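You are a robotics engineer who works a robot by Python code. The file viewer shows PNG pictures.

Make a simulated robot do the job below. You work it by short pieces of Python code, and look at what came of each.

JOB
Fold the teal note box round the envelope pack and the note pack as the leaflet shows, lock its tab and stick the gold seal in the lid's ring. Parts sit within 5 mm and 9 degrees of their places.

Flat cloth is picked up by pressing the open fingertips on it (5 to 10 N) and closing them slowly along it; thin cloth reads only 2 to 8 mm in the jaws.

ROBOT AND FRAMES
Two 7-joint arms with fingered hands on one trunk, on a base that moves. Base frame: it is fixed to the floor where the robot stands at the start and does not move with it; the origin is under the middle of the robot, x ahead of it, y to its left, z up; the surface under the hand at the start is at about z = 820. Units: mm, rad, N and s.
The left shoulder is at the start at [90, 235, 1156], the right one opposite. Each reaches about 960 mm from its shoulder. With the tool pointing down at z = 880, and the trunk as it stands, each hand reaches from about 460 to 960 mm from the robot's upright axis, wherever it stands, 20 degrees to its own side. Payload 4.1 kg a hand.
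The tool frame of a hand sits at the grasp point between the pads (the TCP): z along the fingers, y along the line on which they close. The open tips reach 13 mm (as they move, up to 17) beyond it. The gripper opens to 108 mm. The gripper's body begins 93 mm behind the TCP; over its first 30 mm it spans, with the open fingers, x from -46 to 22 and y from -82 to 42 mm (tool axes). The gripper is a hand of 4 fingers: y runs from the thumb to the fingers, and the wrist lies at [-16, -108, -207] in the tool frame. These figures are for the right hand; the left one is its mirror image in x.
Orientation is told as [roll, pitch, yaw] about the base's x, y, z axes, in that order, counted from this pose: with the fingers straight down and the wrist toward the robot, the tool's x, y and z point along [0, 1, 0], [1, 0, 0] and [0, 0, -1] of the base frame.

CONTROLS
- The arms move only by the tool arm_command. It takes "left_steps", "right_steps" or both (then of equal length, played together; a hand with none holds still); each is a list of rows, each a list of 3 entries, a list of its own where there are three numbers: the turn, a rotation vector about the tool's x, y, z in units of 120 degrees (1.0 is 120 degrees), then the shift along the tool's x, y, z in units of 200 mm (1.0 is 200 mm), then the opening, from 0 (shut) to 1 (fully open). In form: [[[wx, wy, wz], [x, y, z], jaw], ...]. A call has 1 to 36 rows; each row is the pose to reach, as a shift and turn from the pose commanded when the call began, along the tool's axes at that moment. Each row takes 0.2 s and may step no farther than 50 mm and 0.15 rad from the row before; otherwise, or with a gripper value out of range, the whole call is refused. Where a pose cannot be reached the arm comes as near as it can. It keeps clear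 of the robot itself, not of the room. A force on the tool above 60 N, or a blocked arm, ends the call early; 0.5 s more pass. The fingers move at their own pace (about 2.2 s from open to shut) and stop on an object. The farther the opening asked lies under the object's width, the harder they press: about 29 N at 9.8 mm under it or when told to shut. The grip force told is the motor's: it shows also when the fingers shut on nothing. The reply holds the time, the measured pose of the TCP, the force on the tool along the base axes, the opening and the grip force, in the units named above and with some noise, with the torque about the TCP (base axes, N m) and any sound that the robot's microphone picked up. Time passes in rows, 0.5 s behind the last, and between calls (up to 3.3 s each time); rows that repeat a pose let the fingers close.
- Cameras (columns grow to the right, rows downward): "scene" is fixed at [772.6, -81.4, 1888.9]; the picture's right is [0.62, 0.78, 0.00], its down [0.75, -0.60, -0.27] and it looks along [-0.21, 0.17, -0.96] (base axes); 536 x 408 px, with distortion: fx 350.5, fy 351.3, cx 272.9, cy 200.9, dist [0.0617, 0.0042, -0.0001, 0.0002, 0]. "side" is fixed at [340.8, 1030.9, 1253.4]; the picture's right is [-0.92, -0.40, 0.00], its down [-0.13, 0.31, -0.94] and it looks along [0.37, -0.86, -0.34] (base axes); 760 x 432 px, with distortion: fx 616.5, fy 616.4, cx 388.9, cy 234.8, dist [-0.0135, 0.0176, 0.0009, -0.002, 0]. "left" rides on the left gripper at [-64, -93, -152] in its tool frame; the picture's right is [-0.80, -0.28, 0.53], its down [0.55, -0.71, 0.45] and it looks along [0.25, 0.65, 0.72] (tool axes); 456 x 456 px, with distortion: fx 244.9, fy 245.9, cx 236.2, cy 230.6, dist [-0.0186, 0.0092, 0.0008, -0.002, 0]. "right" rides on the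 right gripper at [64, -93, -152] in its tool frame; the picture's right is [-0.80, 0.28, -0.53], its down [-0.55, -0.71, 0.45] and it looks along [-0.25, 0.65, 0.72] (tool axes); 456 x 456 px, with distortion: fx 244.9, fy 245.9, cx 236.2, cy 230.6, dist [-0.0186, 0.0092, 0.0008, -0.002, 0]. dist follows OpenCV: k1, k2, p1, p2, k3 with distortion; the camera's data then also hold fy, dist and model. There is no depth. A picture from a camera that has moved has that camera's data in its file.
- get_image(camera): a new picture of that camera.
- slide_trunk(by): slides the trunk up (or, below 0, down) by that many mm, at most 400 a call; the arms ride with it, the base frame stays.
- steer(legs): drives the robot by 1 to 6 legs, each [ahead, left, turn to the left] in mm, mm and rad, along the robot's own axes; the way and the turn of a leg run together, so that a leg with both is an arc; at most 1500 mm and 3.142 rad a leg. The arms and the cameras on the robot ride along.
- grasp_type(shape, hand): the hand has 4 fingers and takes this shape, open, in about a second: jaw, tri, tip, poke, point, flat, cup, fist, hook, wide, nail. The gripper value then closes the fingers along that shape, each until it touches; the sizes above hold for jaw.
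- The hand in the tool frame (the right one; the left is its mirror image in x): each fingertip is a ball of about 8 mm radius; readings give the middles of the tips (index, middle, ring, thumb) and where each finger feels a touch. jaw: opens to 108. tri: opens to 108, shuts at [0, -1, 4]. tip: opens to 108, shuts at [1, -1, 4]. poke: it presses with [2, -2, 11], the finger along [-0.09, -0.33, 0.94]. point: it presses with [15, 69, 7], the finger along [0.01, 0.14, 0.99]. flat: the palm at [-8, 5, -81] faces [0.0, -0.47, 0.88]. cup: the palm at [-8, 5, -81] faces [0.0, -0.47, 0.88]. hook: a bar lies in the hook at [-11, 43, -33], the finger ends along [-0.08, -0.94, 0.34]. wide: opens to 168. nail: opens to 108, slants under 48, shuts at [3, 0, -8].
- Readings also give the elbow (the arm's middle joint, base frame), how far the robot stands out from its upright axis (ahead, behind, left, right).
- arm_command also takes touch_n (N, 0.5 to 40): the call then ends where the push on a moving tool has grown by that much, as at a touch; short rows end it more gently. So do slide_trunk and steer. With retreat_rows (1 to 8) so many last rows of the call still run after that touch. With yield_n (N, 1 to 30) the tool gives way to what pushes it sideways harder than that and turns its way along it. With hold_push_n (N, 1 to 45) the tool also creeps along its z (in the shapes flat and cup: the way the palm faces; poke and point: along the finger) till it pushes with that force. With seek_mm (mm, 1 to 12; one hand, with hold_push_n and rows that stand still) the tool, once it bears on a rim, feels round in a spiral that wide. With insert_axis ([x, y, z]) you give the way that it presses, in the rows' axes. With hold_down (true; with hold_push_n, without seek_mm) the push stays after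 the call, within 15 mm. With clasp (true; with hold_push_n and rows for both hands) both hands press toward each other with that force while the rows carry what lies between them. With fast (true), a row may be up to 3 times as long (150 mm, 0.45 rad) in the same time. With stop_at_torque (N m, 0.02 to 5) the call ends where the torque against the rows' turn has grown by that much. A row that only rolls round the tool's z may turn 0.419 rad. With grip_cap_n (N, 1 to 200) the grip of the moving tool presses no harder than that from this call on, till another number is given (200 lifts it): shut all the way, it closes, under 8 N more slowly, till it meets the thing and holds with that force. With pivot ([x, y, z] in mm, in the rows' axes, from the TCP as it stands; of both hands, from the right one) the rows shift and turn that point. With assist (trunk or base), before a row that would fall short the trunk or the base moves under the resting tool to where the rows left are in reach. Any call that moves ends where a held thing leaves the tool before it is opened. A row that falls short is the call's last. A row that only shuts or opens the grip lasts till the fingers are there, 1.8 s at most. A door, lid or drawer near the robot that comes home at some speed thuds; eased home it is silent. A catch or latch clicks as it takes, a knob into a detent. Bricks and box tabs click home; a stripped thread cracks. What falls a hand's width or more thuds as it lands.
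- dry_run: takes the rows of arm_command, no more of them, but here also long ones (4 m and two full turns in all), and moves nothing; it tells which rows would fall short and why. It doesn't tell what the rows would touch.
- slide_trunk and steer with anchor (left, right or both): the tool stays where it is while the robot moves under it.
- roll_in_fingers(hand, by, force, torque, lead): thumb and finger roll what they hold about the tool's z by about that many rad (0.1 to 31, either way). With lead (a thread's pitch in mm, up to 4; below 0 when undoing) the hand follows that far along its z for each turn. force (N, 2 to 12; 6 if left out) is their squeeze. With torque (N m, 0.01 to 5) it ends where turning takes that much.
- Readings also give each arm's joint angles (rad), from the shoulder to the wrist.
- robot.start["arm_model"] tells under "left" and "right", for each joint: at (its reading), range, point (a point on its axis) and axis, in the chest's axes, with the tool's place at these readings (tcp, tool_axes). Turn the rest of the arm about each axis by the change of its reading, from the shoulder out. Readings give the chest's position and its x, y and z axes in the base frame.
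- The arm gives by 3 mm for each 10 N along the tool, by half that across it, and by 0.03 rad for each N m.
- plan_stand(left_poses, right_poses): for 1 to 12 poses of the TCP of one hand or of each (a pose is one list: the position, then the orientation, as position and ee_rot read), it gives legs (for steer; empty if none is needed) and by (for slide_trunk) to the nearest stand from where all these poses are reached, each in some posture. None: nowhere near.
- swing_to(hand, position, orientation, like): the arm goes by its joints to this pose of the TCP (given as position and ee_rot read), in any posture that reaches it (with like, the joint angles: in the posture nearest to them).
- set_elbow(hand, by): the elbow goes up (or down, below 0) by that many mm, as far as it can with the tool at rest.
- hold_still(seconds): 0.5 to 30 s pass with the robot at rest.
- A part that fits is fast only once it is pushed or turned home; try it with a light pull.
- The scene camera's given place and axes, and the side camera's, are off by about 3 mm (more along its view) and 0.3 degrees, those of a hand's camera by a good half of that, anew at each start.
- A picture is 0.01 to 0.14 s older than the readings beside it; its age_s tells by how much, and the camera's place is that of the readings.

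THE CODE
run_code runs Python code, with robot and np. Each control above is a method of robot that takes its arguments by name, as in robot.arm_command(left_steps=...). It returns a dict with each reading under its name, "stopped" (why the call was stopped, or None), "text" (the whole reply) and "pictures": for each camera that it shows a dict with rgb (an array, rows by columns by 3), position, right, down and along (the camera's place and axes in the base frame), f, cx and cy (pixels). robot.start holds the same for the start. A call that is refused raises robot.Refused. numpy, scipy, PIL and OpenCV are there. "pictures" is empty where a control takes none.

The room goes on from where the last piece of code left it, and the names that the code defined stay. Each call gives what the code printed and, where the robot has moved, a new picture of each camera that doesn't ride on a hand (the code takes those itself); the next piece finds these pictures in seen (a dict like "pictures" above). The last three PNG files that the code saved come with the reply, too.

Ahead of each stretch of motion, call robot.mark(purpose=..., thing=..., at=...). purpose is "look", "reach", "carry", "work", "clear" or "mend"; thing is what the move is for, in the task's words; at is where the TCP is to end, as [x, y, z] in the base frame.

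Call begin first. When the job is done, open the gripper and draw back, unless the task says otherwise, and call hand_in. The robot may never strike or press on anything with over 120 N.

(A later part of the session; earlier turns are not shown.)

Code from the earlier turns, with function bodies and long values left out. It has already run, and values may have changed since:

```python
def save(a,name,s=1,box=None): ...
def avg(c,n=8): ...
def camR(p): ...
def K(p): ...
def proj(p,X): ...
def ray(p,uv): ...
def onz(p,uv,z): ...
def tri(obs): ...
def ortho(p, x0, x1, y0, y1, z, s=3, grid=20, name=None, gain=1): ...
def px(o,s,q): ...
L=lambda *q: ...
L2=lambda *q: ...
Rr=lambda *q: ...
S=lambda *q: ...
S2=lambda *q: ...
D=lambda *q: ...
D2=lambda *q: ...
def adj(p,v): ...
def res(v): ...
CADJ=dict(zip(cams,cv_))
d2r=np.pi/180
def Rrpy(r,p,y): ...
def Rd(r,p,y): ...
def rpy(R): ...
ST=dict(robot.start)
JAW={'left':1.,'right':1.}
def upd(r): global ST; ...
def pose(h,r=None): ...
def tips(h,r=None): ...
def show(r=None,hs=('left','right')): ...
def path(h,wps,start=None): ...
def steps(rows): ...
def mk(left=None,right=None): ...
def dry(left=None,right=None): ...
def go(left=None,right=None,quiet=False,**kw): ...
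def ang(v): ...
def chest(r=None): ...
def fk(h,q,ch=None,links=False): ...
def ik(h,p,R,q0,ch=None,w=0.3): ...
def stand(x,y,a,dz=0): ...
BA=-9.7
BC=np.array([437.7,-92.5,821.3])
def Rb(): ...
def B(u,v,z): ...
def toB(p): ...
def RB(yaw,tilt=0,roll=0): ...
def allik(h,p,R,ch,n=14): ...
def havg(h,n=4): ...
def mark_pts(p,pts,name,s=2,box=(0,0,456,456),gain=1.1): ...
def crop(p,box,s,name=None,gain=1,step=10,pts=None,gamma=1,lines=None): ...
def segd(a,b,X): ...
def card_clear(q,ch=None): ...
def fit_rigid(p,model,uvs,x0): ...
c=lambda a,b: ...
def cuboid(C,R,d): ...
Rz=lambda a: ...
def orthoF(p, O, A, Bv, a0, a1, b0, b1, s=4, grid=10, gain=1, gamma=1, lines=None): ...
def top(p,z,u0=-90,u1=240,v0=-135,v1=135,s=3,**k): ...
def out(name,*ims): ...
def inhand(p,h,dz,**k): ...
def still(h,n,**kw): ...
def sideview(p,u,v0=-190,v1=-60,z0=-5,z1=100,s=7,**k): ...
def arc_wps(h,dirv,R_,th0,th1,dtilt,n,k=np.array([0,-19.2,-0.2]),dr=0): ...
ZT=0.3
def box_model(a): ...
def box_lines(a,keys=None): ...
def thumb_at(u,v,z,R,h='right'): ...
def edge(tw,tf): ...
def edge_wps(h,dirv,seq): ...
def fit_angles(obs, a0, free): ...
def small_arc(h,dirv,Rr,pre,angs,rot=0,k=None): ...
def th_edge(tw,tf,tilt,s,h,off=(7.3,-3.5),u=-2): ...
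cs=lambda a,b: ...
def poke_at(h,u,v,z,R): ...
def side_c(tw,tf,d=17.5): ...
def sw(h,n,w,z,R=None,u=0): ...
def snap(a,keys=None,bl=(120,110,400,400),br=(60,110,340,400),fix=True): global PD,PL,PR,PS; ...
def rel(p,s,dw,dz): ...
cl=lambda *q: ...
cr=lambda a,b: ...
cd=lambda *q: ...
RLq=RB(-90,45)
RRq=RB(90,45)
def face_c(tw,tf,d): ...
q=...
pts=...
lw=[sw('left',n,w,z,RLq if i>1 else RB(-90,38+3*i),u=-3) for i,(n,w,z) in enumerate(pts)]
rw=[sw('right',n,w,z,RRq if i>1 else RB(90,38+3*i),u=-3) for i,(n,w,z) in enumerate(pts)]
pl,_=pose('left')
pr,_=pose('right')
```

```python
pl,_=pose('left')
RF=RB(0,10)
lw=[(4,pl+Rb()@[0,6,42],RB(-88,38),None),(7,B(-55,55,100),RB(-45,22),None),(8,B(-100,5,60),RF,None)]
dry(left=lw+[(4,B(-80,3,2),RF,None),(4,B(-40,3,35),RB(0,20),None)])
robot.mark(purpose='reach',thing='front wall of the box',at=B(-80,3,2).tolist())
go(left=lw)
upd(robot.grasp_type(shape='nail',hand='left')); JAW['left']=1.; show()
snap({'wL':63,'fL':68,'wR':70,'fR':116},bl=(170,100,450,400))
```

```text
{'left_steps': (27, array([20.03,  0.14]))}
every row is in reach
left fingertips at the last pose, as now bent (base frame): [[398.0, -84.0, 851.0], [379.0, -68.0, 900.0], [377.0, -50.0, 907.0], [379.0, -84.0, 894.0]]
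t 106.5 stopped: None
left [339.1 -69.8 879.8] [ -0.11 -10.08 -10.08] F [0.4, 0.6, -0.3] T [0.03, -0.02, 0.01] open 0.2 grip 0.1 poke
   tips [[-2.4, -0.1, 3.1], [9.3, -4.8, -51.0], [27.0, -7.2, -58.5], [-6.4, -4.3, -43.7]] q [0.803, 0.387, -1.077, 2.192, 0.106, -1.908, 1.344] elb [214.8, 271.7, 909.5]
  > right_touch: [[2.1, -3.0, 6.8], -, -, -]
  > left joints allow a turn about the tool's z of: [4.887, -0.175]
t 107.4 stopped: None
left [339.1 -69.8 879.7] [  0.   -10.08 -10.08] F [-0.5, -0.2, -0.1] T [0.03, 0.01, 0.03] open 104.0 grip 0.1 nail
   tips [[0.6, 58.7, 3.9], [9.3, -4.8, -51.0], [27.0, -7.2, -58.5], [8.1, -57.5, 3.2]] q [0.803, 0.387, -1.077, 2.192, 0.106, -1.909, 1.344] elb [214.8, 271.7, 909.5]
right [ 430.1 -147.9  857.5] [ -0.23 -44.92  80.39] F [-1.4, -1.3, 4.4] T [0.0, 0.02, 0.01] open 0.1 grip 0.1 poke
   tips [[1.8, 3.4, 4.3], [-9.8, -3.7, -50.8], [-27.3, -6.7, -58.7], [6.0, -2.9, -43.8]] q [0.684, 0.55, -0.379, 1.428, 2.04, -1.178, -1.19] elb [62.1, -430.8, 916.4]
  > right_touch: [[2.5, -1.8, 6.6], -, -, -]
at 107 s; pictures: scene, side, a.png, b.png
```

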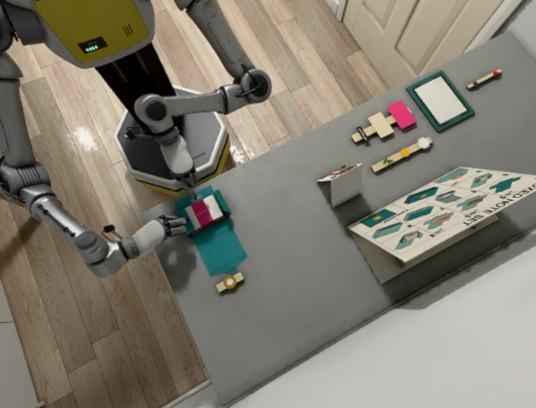

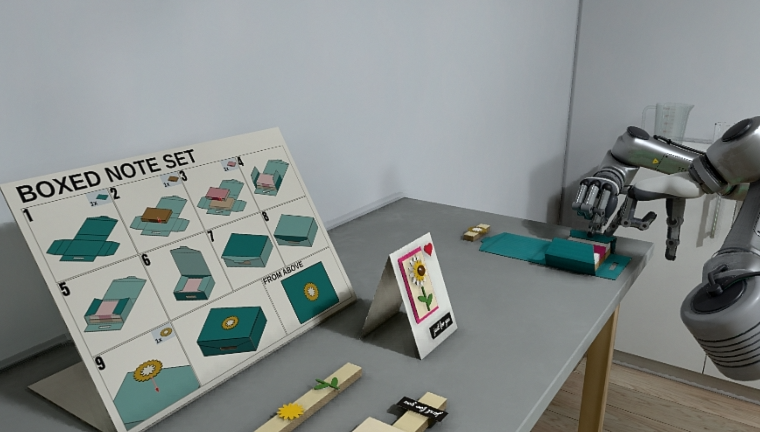

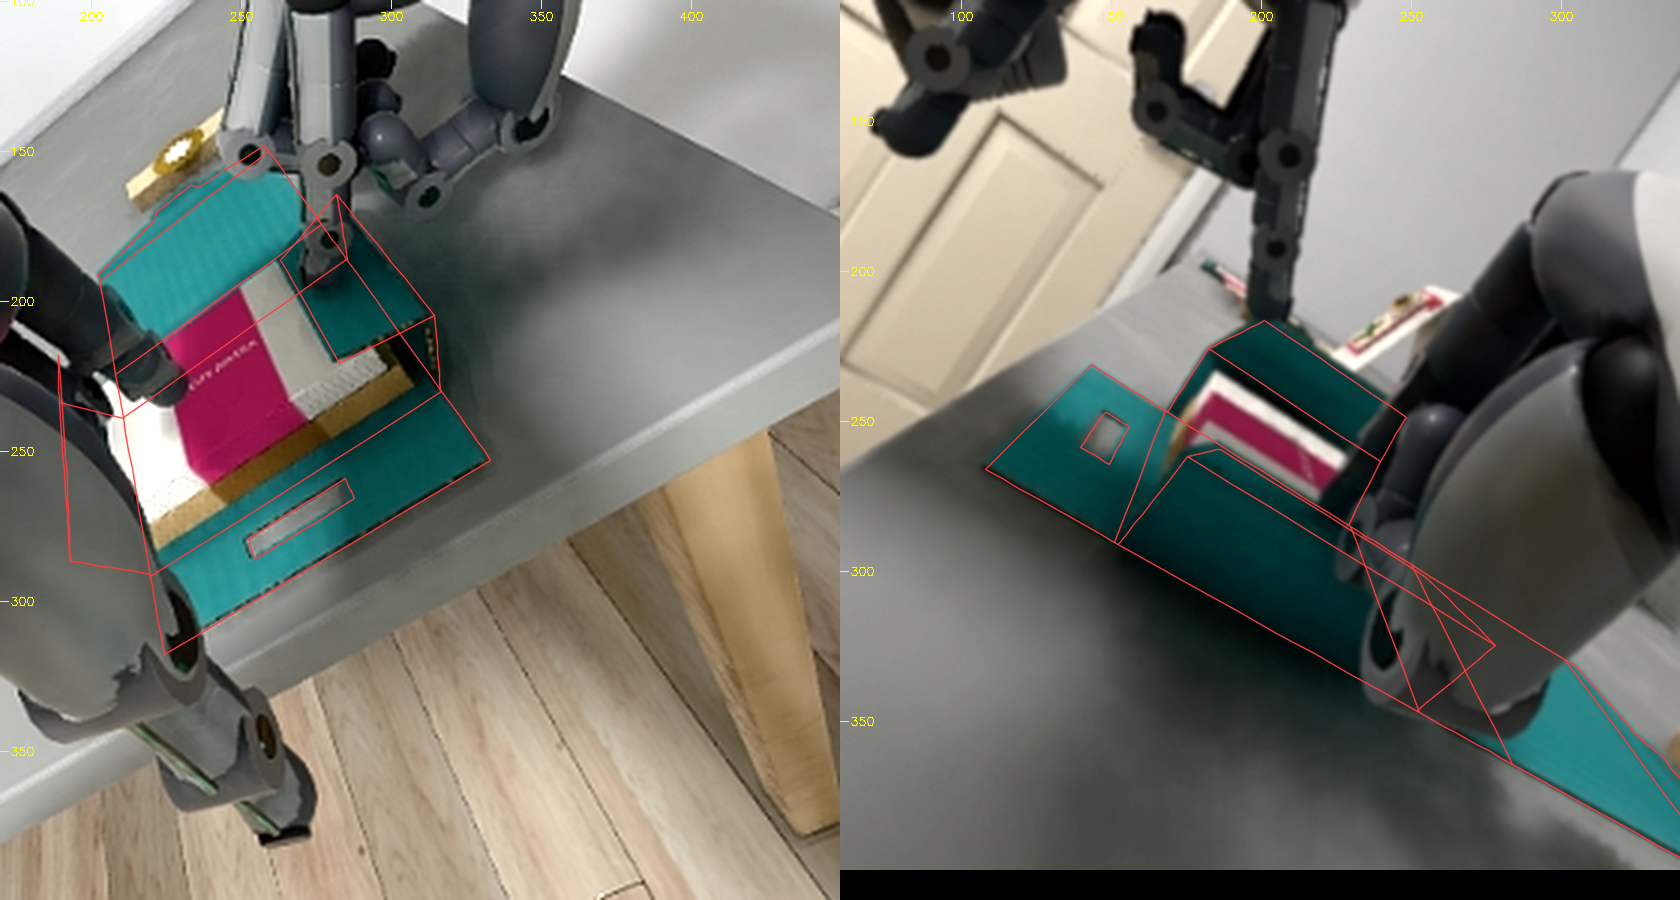

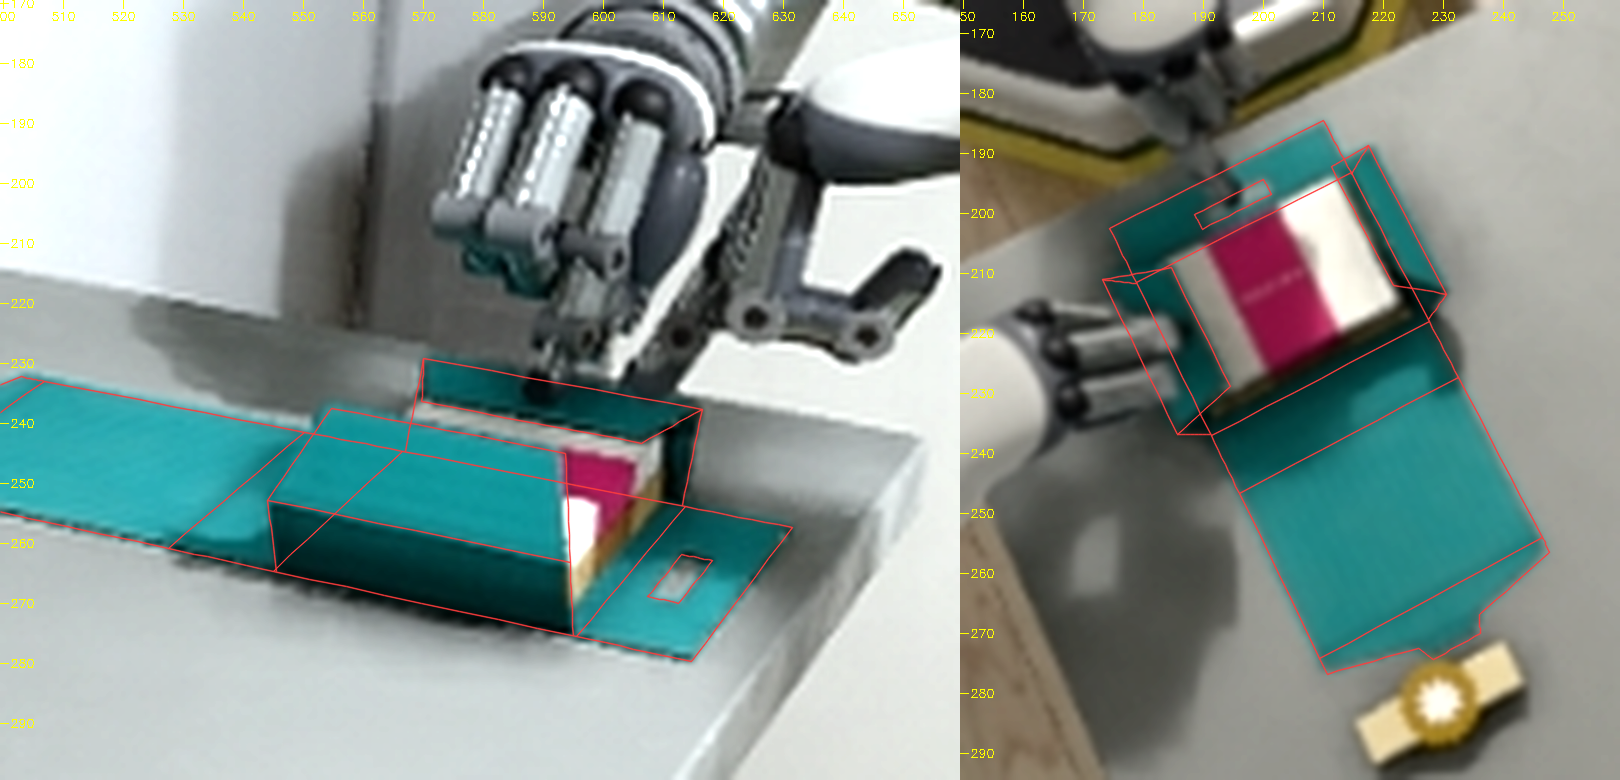

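```python
def nail_th(op): return np.array([-2.0,-(7.8+op*108/2),-8.7])   # left thumb centre
def thL(u,v,z,R,op): return B(u,v,z)-R@nail_th(op)
pr,_=pose('right')
robot.mark(purpose='reach',thing='front wall of the box',at=thL(-91,0,7,RF,.06).tolist())
go(left=[(7,thL(-94,0,34,RF,.06),RF,.06),(4,thL(-91,0,14,RF,.06),RF,.06)],right=[(11,pr+[0,0,-1.2],None,None)])
pl,_=pose('left'); print(toB(tips('left')))
go(left=[(5,pl+[0,0,-11],None,None)],touch_n=2)
print(toB(tips('left')))
PL=havg('left');PR=havg('right')
out('a.png',crop(PL,(180,200,340,380),5,None,1.4,10,pts=tips('left')),crop(PR,(70,150,230,330),5,None,1.4,10,pts=tips('left')))
crop(avg('side',4),(570,200,670,300),8,'s.png',1.5)
```

```text
t 110.1 stopped: None
left [361.  -77.3 828. ] [ 0.11 -9.74 -9.63] F [1.3, -0.8, 0.0] T [0.0, 0.02, -0.01] open 6.5 grip 0.1 nail
   tips [[-2.4, 10.8, -6.6], [10.0, -4.0, -51.2], [27.0, -8.0, -59.2], [-2.0, -13.6, -9.3]] q [0.754, 0.387, -1.121, 2.054, 0.047, -1.756, 1.353] elb [203.4, 280.0, 893.1]
right [ 428.  -147.1  856.4] [ -0.23 -44.92  80.39] F [0.6, -0.6, 5.3] T [0.0, -0.02, 0.03] open 0.1 grip 0.0 poke
   tips [[1.8, 3.4, 4.3], [-9.8, -3.7, -50.8], [-27.3, -6.7, -58.7], [6.0, -2.9, -43.8]] q [0.684, 0.559, -0.391, 1.428, 2.054, -1.171, -1.199] elb [64.0, -432.3, 918.4]
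  > right_touch: [[2.6, -1.9, 8.6], -, -, -]
  > left joints allow a turn about the tool's z of: [4.887, -0.349]
  > right joints allow a turn about the tool's z of: [0.698, -2.094]
[[-68.63  -0.34  15.03]
 [-90.79  11.94  56.5 ]
 [-96.11  28.92  63.75]
 [-93.14   0.02  13.56]]
t 111.5 stopped: stopped in row 4 (left hand): the force on the tool changed by as much as was asked; the commanded pose now lies on the row's line, as far along as the tool got
left [362.6 -76.4 822.1] [ 0.11 -9.74 -9.63] F [0.6, -0.6, 0.0] T [0.04, -0.05, 0.01] open 7.0 grip 0.0 nail
   tips [[-2.3, 11.1, -7.7], [10.0, -4.0, -51.2], [27.4, -8.4, -60.3], [-2.3, -11.1, -8.6]] q [0.756, 0.394, -1.131, 2.049, 0.047, -1.744, 1.365] elb [202.1, 280.3, 896.0]
  > right_touch: [[2.4, -2.7, 7.4], -, -, -]
  > left joints allow a turn about the tool's z of: [4.887, -0.349]
  > stopped in row 4 (left hand): the force on the tool changed by as much as was asked; the commanded pose now lies on the row's line, as far along as the tool got
[[-67.1    0.91  10.26]
 [-89.36  13.1   50.6 ]
 [-95.26  30.47  58.86]
 [-89.13   0.88   7.39]]
at 111 s; pictures: scene, side, a.png, s.png
```

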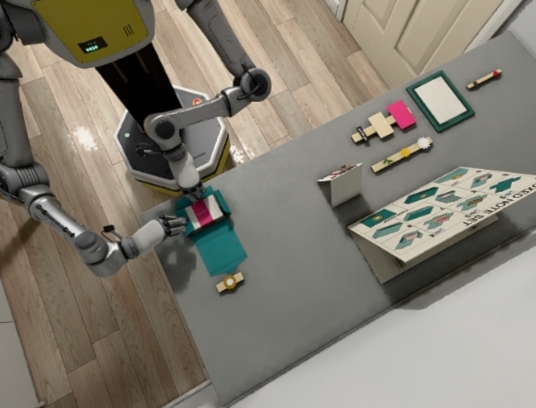

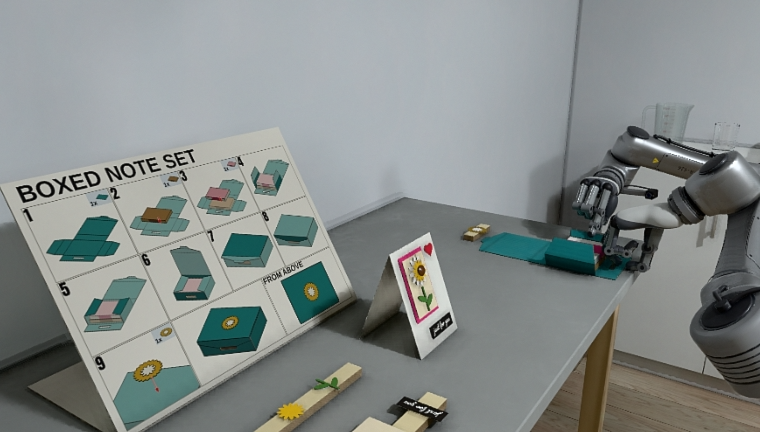

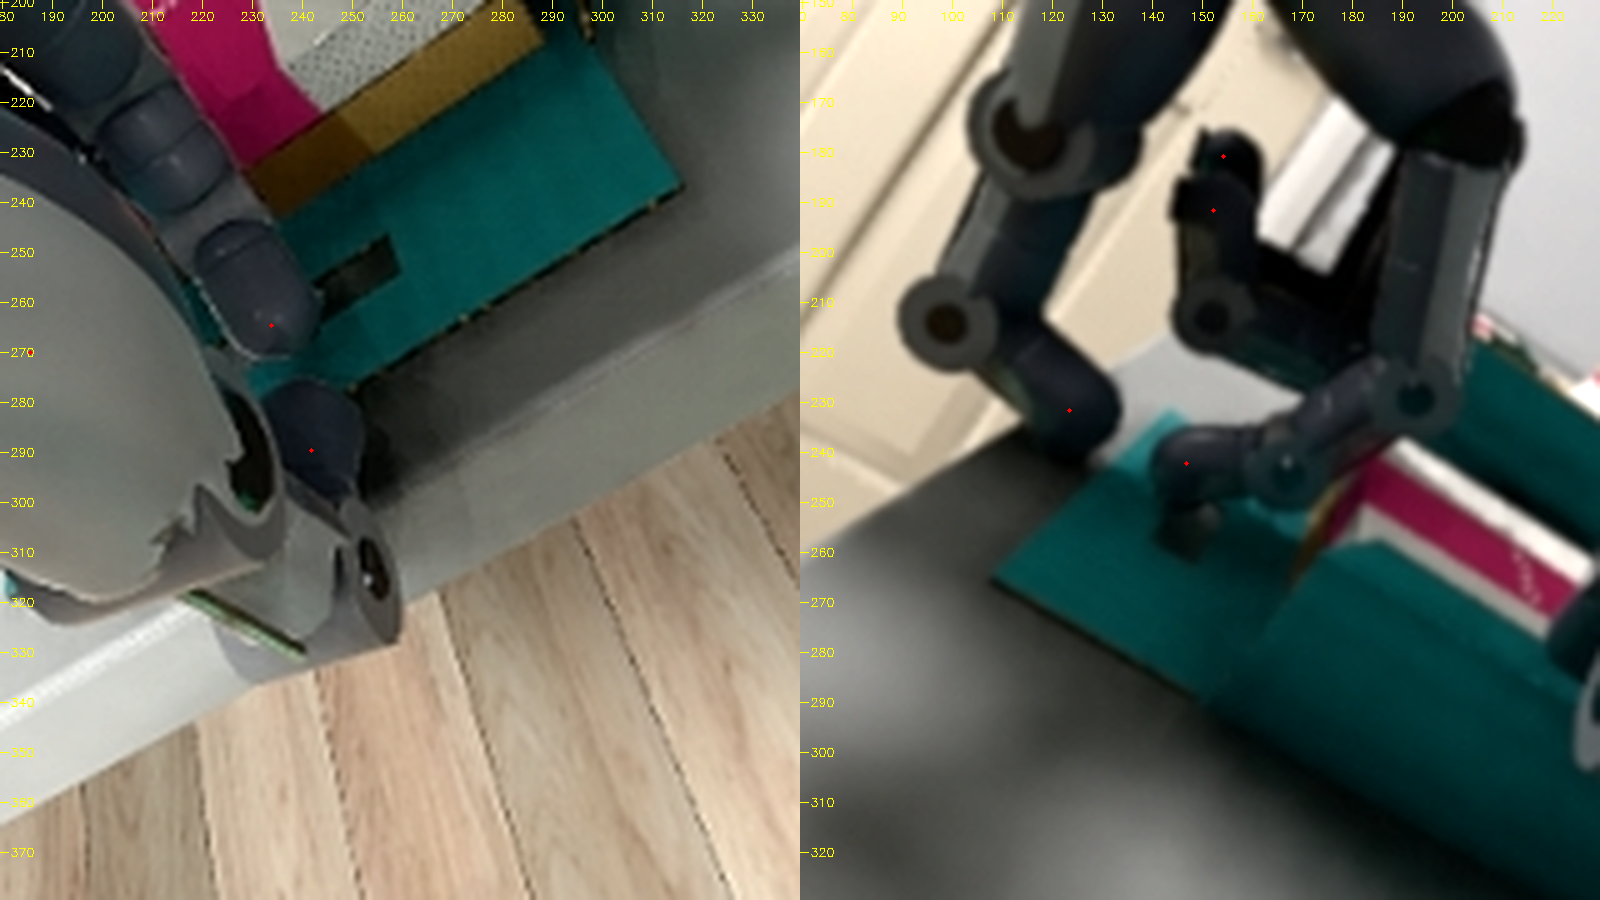

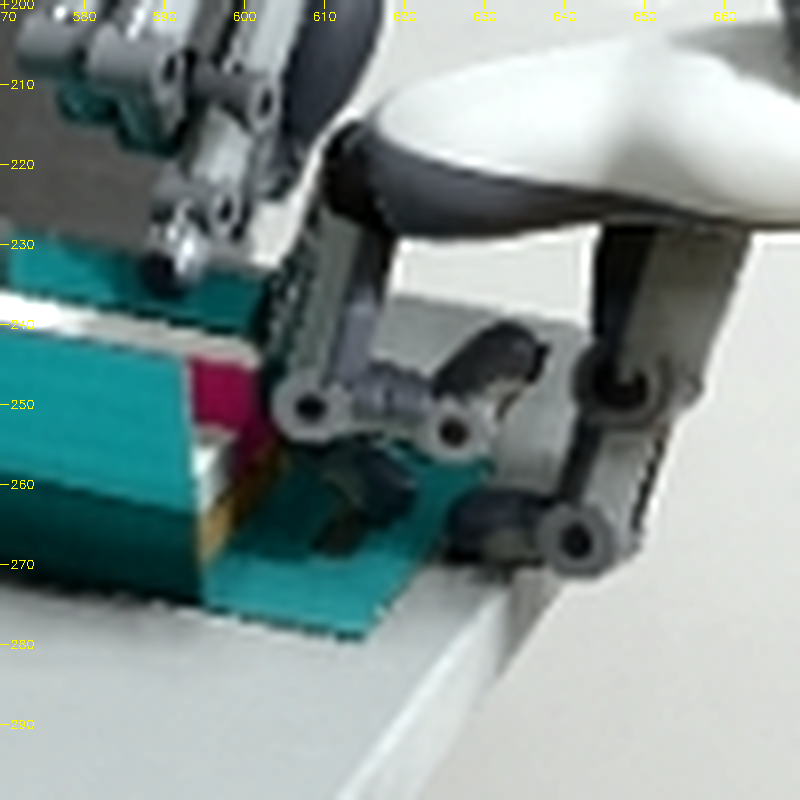

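```python
pl,_=pose('left')
robot.mark(purpose='work',thing='front wall of the box',at=(pl+Rb()@[4,0,0]).tolist())
go(left=[(6,pl+Rb()@[8,0,0],None,None)],hold_push_n=1.5,touch_n=3.5)
print(toB(tips('left'))); show(hs=['right'])
PL=havg('left');PR=havg('right');ln=box_lines({'wL':63,'fL':68,'wR':70,'fR':116},['front','slot'])
out('a.png',crop(PL,(180,200,340,380),5,None,1.4,10,pts=tips('left'),lines=ln),crop(PR,(70,150,230,330),5,None,1.4,10,pts=tips('left'),lines=ln))
```

```text
t 113.3 stopped: stopped in row 6 (left hand): the force on the tool changed by as much as was asked; the commanded pose now lies on the row's line, as far along as the tool got
left [369.3 -77.5 822.6] [ 0.11 -9.74 -9.63] F [-2.0, 0.4, 1.0] T [-0.01, 0.03, -0.01] open 5.4 grip 0.1 nail
   tips [[-2.7, 11.4, -7.2], [10.0, -4.0, -51.2], [27.4, -8.4, -60.3], [-1.3, -13.4, -7.9]] q [0.761, 0.394, -1.122, 2.033, 0.054, -1.731, 1.358] elb [203.2, 281.3, 897.2]
  > left_touch: [-, -, -, [1.5, -8.1, 0.1]]
  > right_touch: [[1.5, -1.7, 7.9], -, -, -]
  > left joints allow a turn about the tool's z of: [4.712, -0.698]
  > stopped in row 6 (left hand): the force on the tool changed by as much as was asked; the commanded pose now lies on the row's line, as far along as the tool got
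[[-59.93   0.56  10.32]
 [-82.57  13.14  51.1 ]
 [-88.47  30.52  59.36]
 [-84.49   1.93   6.82]]
t 113.3 stopped: stopped in row 6 (left hand): the force on the tool changed by as much as was asked; the commanded pose now lies on the row's line, as far along as the tool got
right [ 428.5 -147.8  857.1] [ -0.29 -44.75  80.44] F [1.0, 0.2, 1.1] T [0.02, 0.01, -0.01] open 0.1 grip 0.1 poke
   tips [[2.1, 4.4, 4.3], [-9.8, -3.7, -50.8], [-27.3, -6.7, -58.7], [6.0, -2.9, -43.8]] q [0.686, 0.559, -0.391, 1.429, 2.053, -1.169, -1.196] elb [66.2, -431.5, 916.9]
  > left_touch: [-, -, -, [1.5, -8.1, 0.1]]
  > right_touch: [[1.5, -1.7, 7.9], -, -, -]
  > left joints allow a turn about the tool's z of: [4.712, -0.698]
  > stopped in row 6 (left hand): the force on the tool changed by as much as was asked; the commanded pose now lies on the row's line, as far along as the tool got
at 113 s; pictures: scene, side, a.png
```

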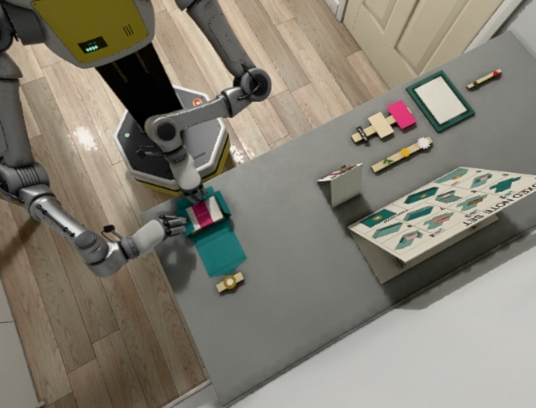

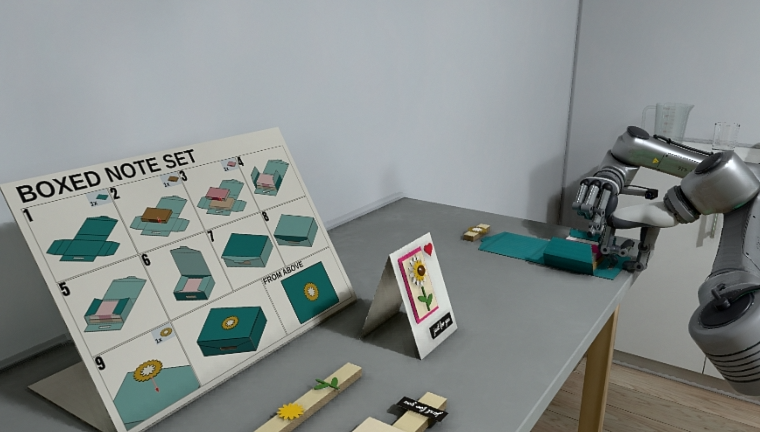

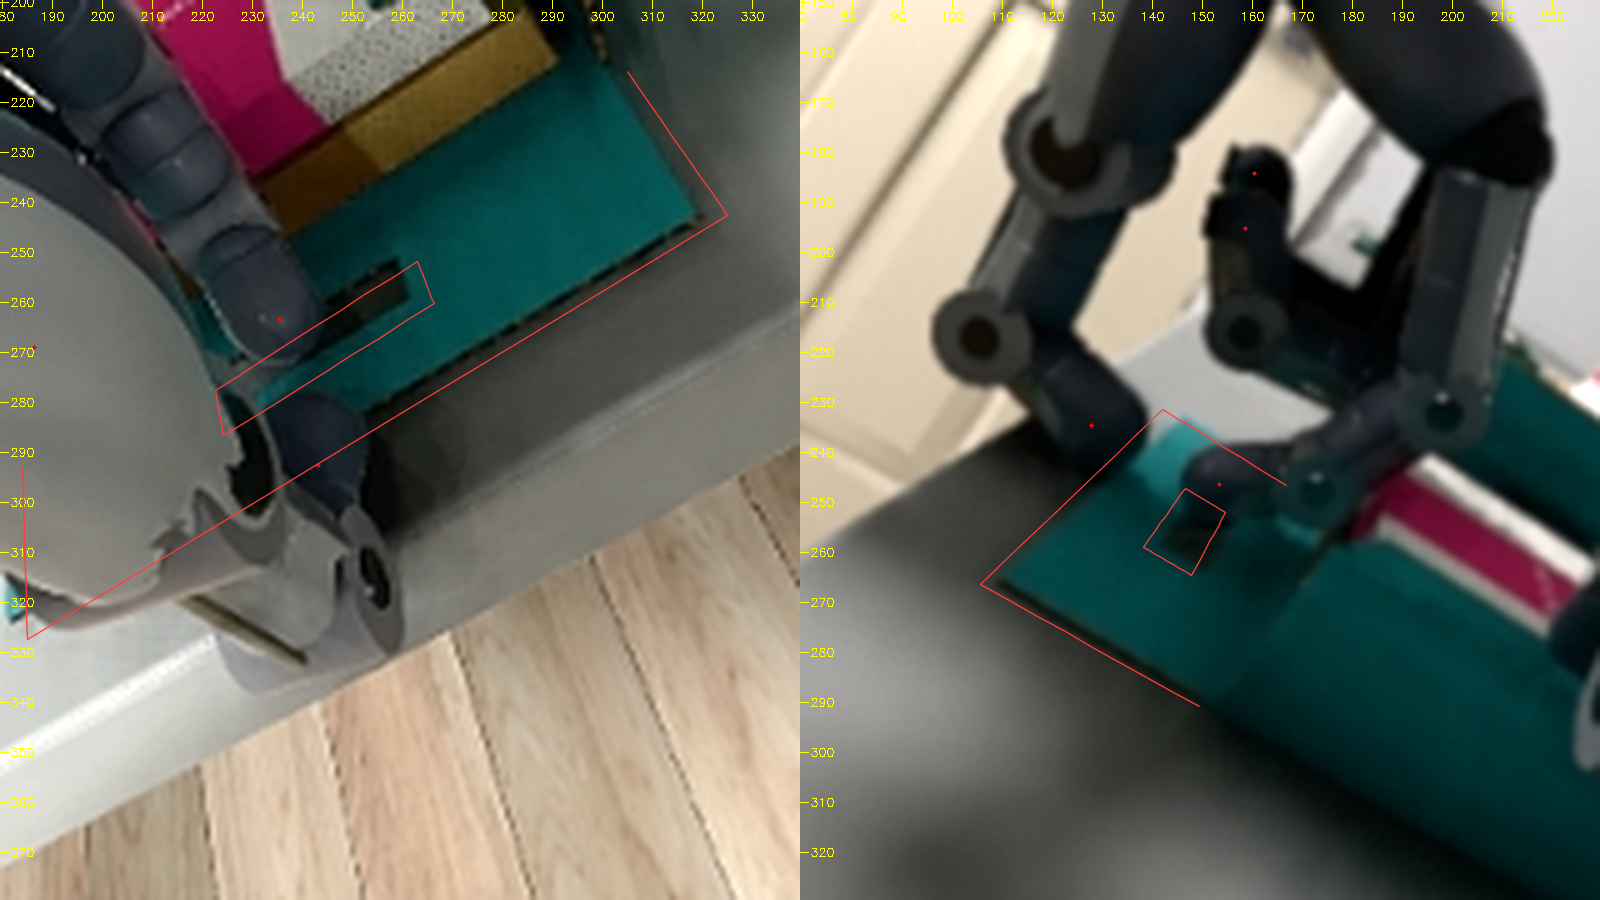

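```python
RH=RB(90,21)
robot.mark(purpose='mend',thing='note pack, held down on the box floor',at=poke_at('right',22,-28,33,RH).tolist())
go(right=[(3,poke_at('right',4,-50,62,RB(90,36)),RB(90,36),None),(3,poke_at('right',20,-30,58,RH),RH,None),(3,poke_at('right',22,-28,38,RH),RH,None)],quiet=True)
still('right',7,hold_push_n=11,hold_down=True); show(hs=['left']); print(toB(tips('right'))[0])
PL=havg('left');PR=havg('right');PS=adj(avg('scene'),CADJ['scene'])
blank=[v[:,:2] for k,v in box_model({}).items() if k in('floor','front','slot','back','lid','tuck')]
out('a.png',top(PL,0.3,-100,230,-100,100,3,gain=1.5,lines=blank),top(PR,0.3,-100,230,-100,100,3,gain=1.5,lines=blank),top(PS,0.3,-100,230,-100,100,3,gain=1.3,lines=blank))
```

```text
t 117.1 stopped: None
right [ 458.3 -125.2  857.3] [ -0.11 -21.43  80.39] F [-1.2, -1.4, 9.6] T [0.08, 0.03, 0.02] open 0.1 grip 0.1 poke
   tips [[1.9, 0.6, 4.0], [-9.8, -3.7, -50.8], [-27.3, -6.7, -58.7], [6.0, -2.9, -43.8]] q [0.906, 0.578, -0.637, 1.461, 1.749, -1.152, -0.883] elb [120.8, -420.8, 976.4]
  > left_mean force: [0.06, 0.26, -0.01]
  > right_mean force: [-0.65, -0.6, 8.2]
  > right_still pressing with: 11
  > right_touch: [[5.7, 4.3, 11.2], -, -, -]
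  > right joints allow a turn about the tool's z of: [3.491, -2.269]
t 117.1 stopped: None
left [369.2 -77.6 822.5] [ 0.11 -9.74 -9.63] F [0.5, -0.1, -0.5] T [-0.01, 0.02, 0.01] open 5.3 grip 0.1 nail
   tips [[-2.7, 11.4, -7.2], [10.0, -4.0, -51.2], [27.4, -8.4, -60.3], [-2.0, -10.4, -9.3]] q [0.761, 0.394, -1.122, 2.032, 0.054, -1.728, 1.358] elb [205.6, 279.6, 896.0]
  > left_mean force: [0.06, 0.26, -0.01]
  > right_mean force: [-0.65, -0.6, 8.2]
  > right_still pressing with: 11
  > right_touch: [[5.7, 4.3, 11.2], -, -, -]
  > right joints allow a turn about the tool's z of: [3.491, -2.269]
[ 23.92 -26.74  32.49]
at 117 s; pictures: scene, side, a.png
```

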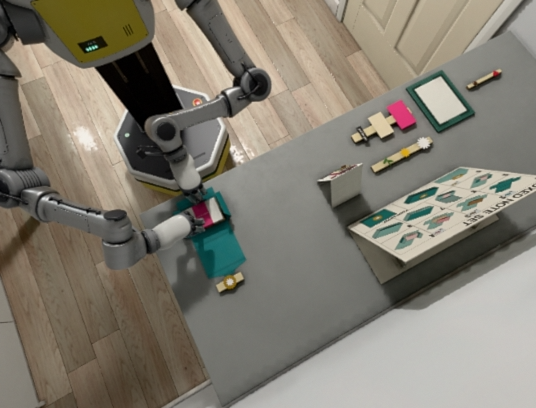

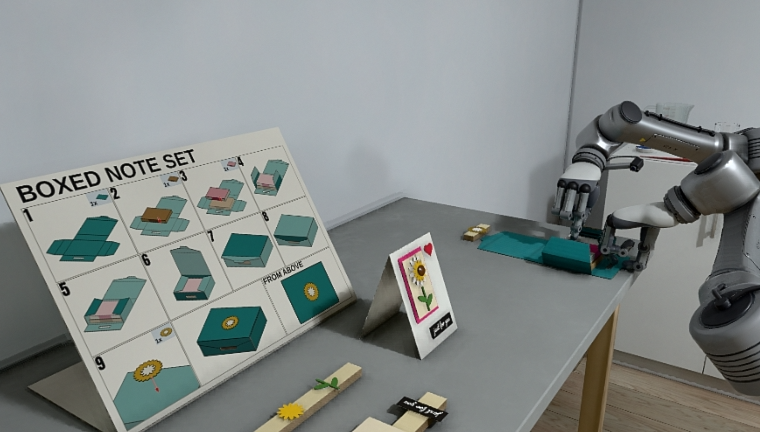

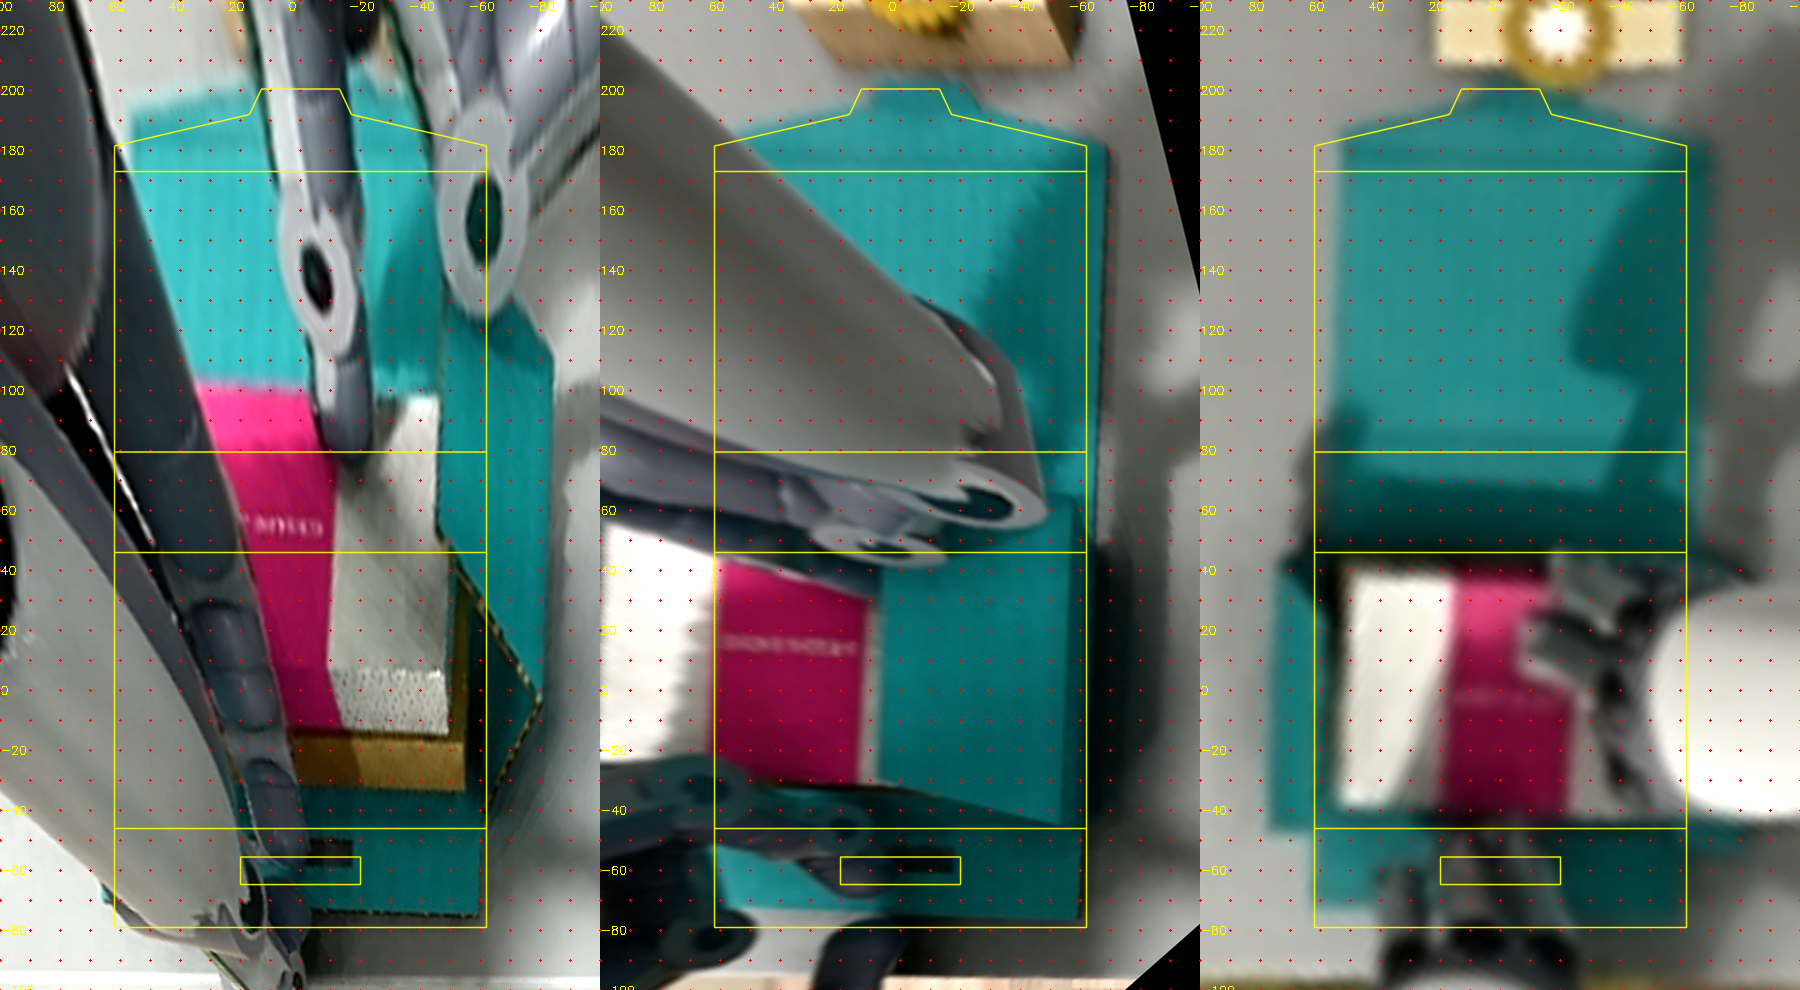

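```python
BC0=BC.copy();BA0=BA
BC=B(5.0,-1.0,0); BA=BA-2.3
pl,_=pose('left')
robot.mark(purpose='work',thing='front wall of the box',at=(pl+Rb()@[16,0,26]).tolist())
go(left=[(4,pl+Rb()@[6,0,0],None,None)],hold_push_n=1.5,touch_n=4)
print(toB(tips('left'))[3])
```

```text
t 118.3 stopped: stopped in row 4 (left hand): the force on the tool changed by as much as was asked; the commanded pose now lies on the row's line, as far along as the tool got
left [371.3 -78.  823.1] [ 0.11 -9.74 -9.63] F [-1.5, 0.7, 1.8] T [0.03, 0.04, 0.0] open 6.1 grip 0.0 nail
   tips [[-2.7, 11.4, -7.2], [10.0, -4.0, -51.2], [27.4, -8.4, -60.3], [-0.7, -12.3, -8.9]] q [0.763, 0.393, -1.121, 2.021, 0.056, -1.721, 1.354] elb [202.7, 282.1, 898.1]
  > left_touch: [-, -, -, [1.2, -7.8, -0.1]]
  > right_still pressing with: 11
  > right_touch: [[5.8, 4.1, 12.5], -, -, -]
  > left joints allow a turn about the tool's z of: [4.712, -0.698]
  > stopped in row 4 (left hand): the force on the tool changed by as much as was asked; the commanded pose now lies on the row's line, as far along as the tool got
[-86.59  -0.11   8.49]
at 118 s; pictures: scene, side
```

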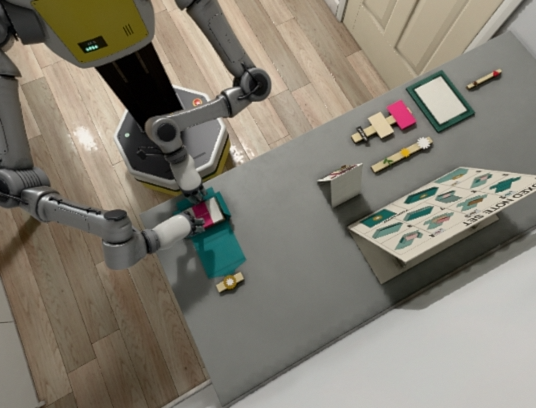

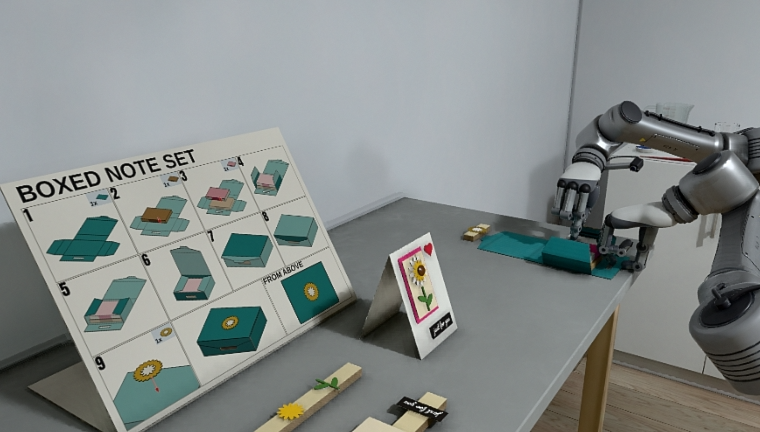

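```python
w=small_arc('left',Rb()[:,0],32.4,1.2,[0,3,9,17,26,35,44,52,59,64],rot=0.22,k=np.array([0,-6.8,0.]))
robot.mark(purpose='work',thing='front wall of the box',at=w[-1][1].tolist())
go(left=w,touch_n=9)
print(toB(tips('left'))[3])
A_={'wL':63,'fL':68,'wR':63,'fR':68,'front':30}
PL=havg('left');PR=havg('right');ln=box_lines(A_,['front','slot'])
out('a.png',crop(PL,(180,200,380,400),4,None,1.4,10,pts=tips('left'),lines=ln),crop(PR,(70,150,270,350),4,None,1.4,10,pts=tips('left'),lines=ln))
crop(adj(avg('side',4),CADJ['side']),(570,200,670,300),8,'s.png',1.5,lines=ln)
```

```text
t 120.8 stopped: None
left [389.  -82.  848.4] [ 0.86  4.35 -9.63] F [0.4, -1.8, -0.1] T [-0.01, 0.01, -0.01] open 6.8 grip 0.1 nail
   tips [[-2.7, 11.4, -7.2], [10.0, -4.0, -51.2], [27.4, -8.4, -60.3], [-1.4, -11.9, -9.4]] q [0.862, 0.344, -0.937, 1.927, 0.398, -1.831, 1.244] elb [229.8, 248.5, 921.6]
  > right_still pressing with: 11
  > right_touch: [[5.7, 4.1, 11.3], -, -, -]
  > left joints allow a turn about the tool's z of: [3.665, -0.349]
[-65.94  -1.06  37.35]
at 121 s; pictures: scene, side, a.png, s.png
```

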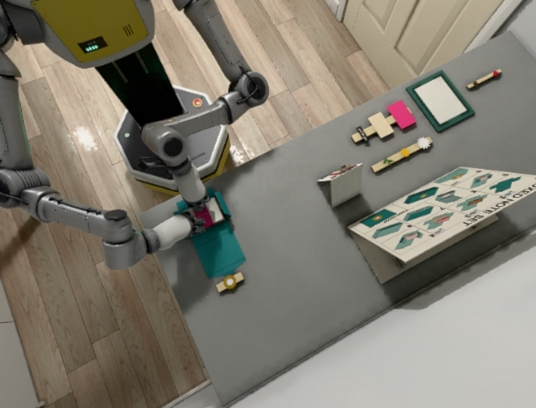

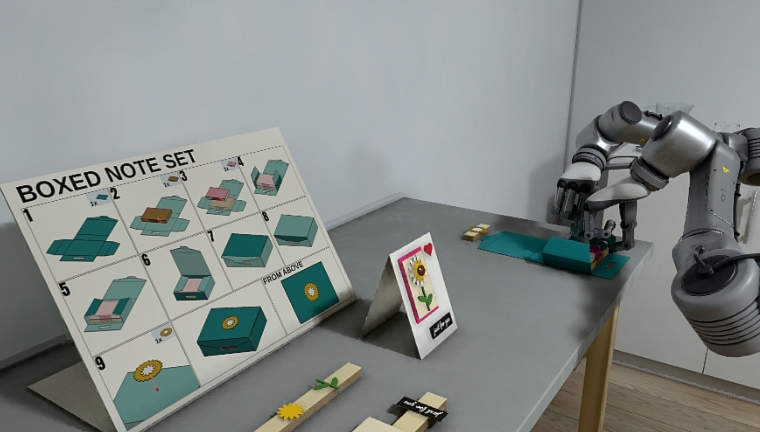

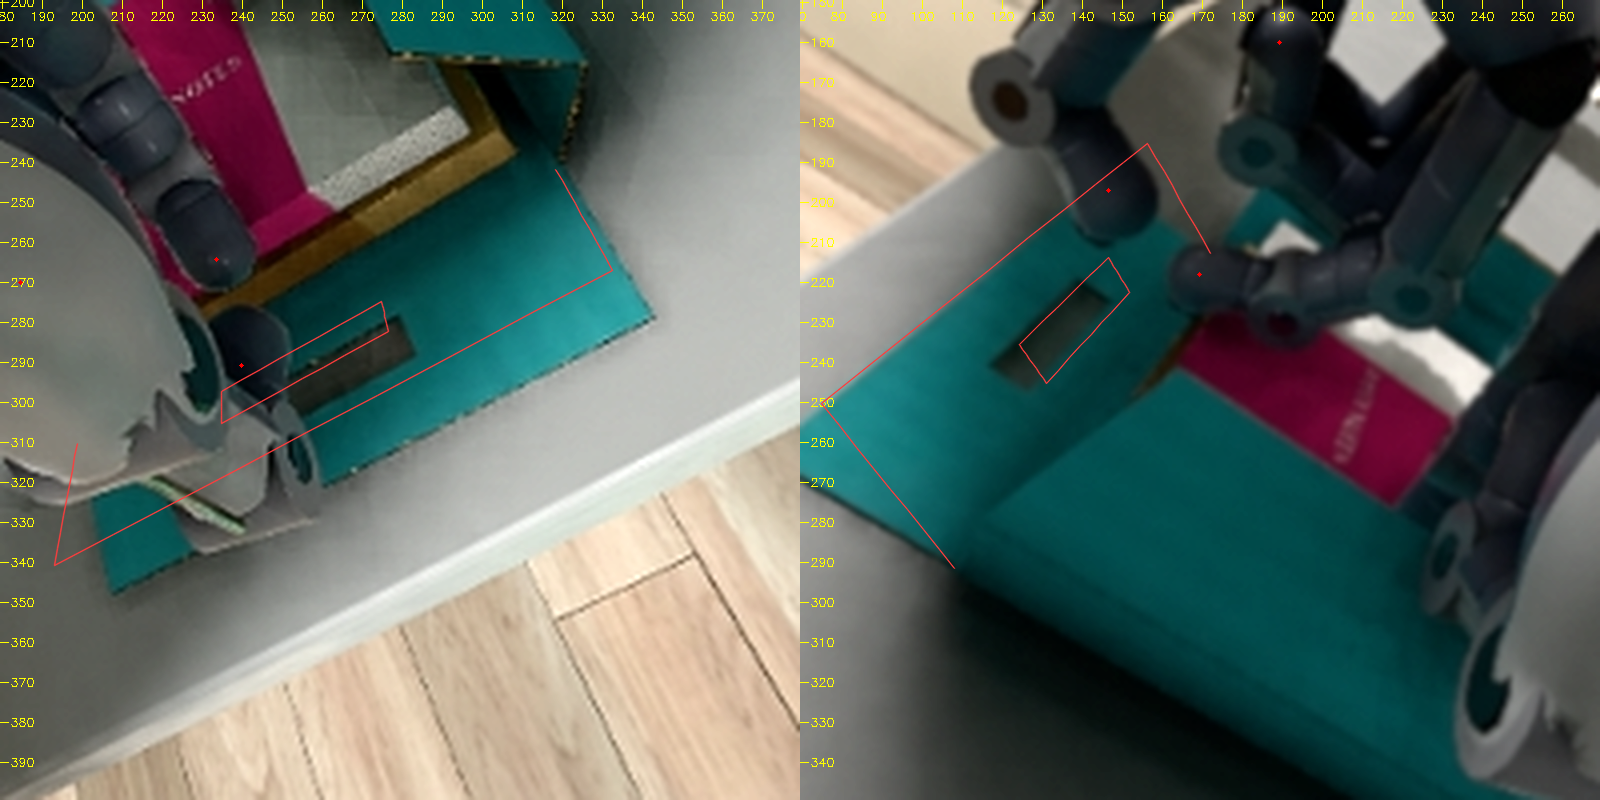

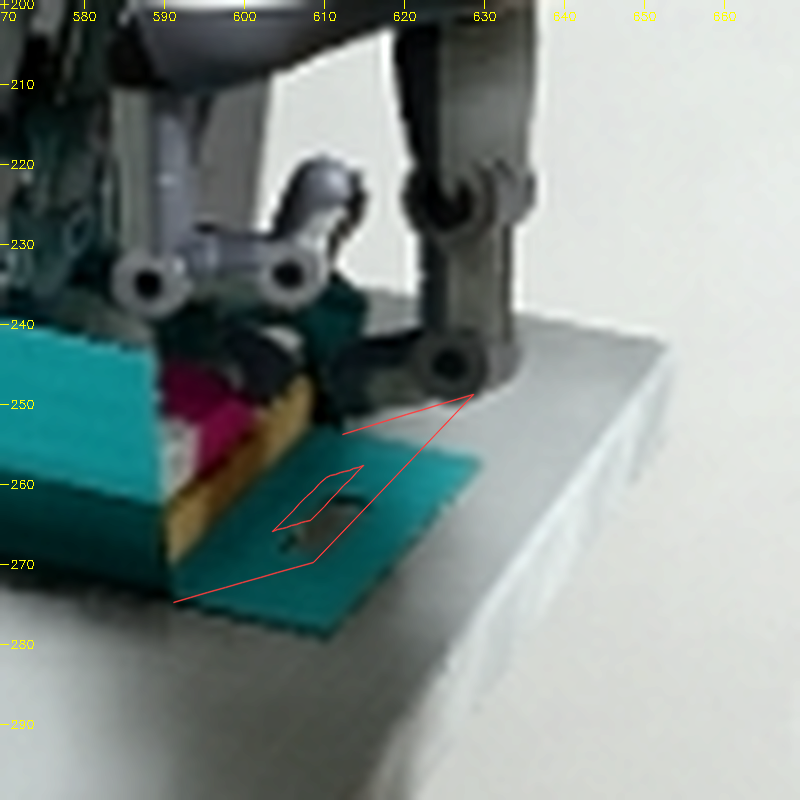

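```python
RF=RB(0,5)
robot.mark(purpose='mend',thing='front wall of the box',at=thL(-87,0,8,RF,.06).tolist())
go(left=[(4,thL(-88,0,25,RF,.06),RF,None),(3,thL(-90,0,12.5,RF,.06),RF,None)],quiet=True)
pl,_=pose('left')
go(left=[(4,pl+[0,0,-8],None,None)],touch_n=2); print(toB(tips('left'))[3])
pl,_=pose('left')
go(left=[(6,pl+Rb()@[10,0,0],None,None)],hold_push_n=2.5,touch_n=6); print(toB(tips('left'))[3])
PL=havg('left');PR=havg('right');ln=box_lines({},['front','slot'])
out('a.png',crop(PL,(180,200,340,380),5,None,1.6,10,pts=tips('left'),lines=ln),crop(PR,(70,190,230,370),5,None,1.8,10,pts=tips('left'),lines=ln))
```

```text
t 123.9 stopped: stopped in row 4 (left hand): the force on the tool changed by as much as was asked; the commanded pose now lies on the row's line, as far along as the tool got
left [368.  -75.5 822.2] [ -0.4   -5.27 -11.97] F [0.2, 0.0, -0.9] T [-0.02, 0.04, 0.02] open 7.9 grip 0.1 nail
   tips [[-3.0, 11.5, -7.8], [10.0, -4.0, -51.2], [27.4, -8.4, -60.3], [-1.4, -11.9, -9.4]] q [0.764, 0.4, -1.068, 2.035, 0.164, -1.719, 1.3] elb [208.9, 282.7, 902.9]
  > right_still pressing with: 11
  > right_touch: [[4.5, 4.0, 11.2], -, -, -]
  > left joints allow a turn about the tool's z of: [4.538, -0.349]
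  > stopped in row 4 (left hand): the force on the tool changed by as much as was asked; the commanded pose now lies on the row's line, as far along as the tool got
[-89.46   1.6    9.18]
t 125.2 stopped: stopped in row 4 (left hand): the force on the tool changed by as much as was asked; the commanded pose now lies on the row's line, as far along as the tool got
left [371.1 -77.6 822.1] [ -0.4   -5.73 -11.86] F [-1.9, 0.0, 2.5] T [-0.03, -0.02, -0.03] open 6.5 grip 0.1 nail
   tips [[-3.0, 9.2, -7.4], [10.0, -4.0, -51.2], [27.4, -8.4, -60.3], [-1.4, -11.9, -9.4]] q [0.764, 0.398, -1.07, 2.025, 0.155, -1.709, 1.299] elb [206.3, 281.1, 898.8]
  > left_touch: [[-6.9, 6.9, 1.0], -, -, -]
  > right_still pressing with: 11
  > right_touch: [[4.2, 5.0, 11.1], -, -, -]
  > left joints allow a turn about the tool's z of: [4.538, -0.524]
  > stopped in row 4 (left hand): the force on the tool changed by as much as was asked; the commanded pose now lies on the row's line, as far along as the tool got
[-86.06   0.16   8.97]
at 125 s; pictures: scene, side, a.png
```

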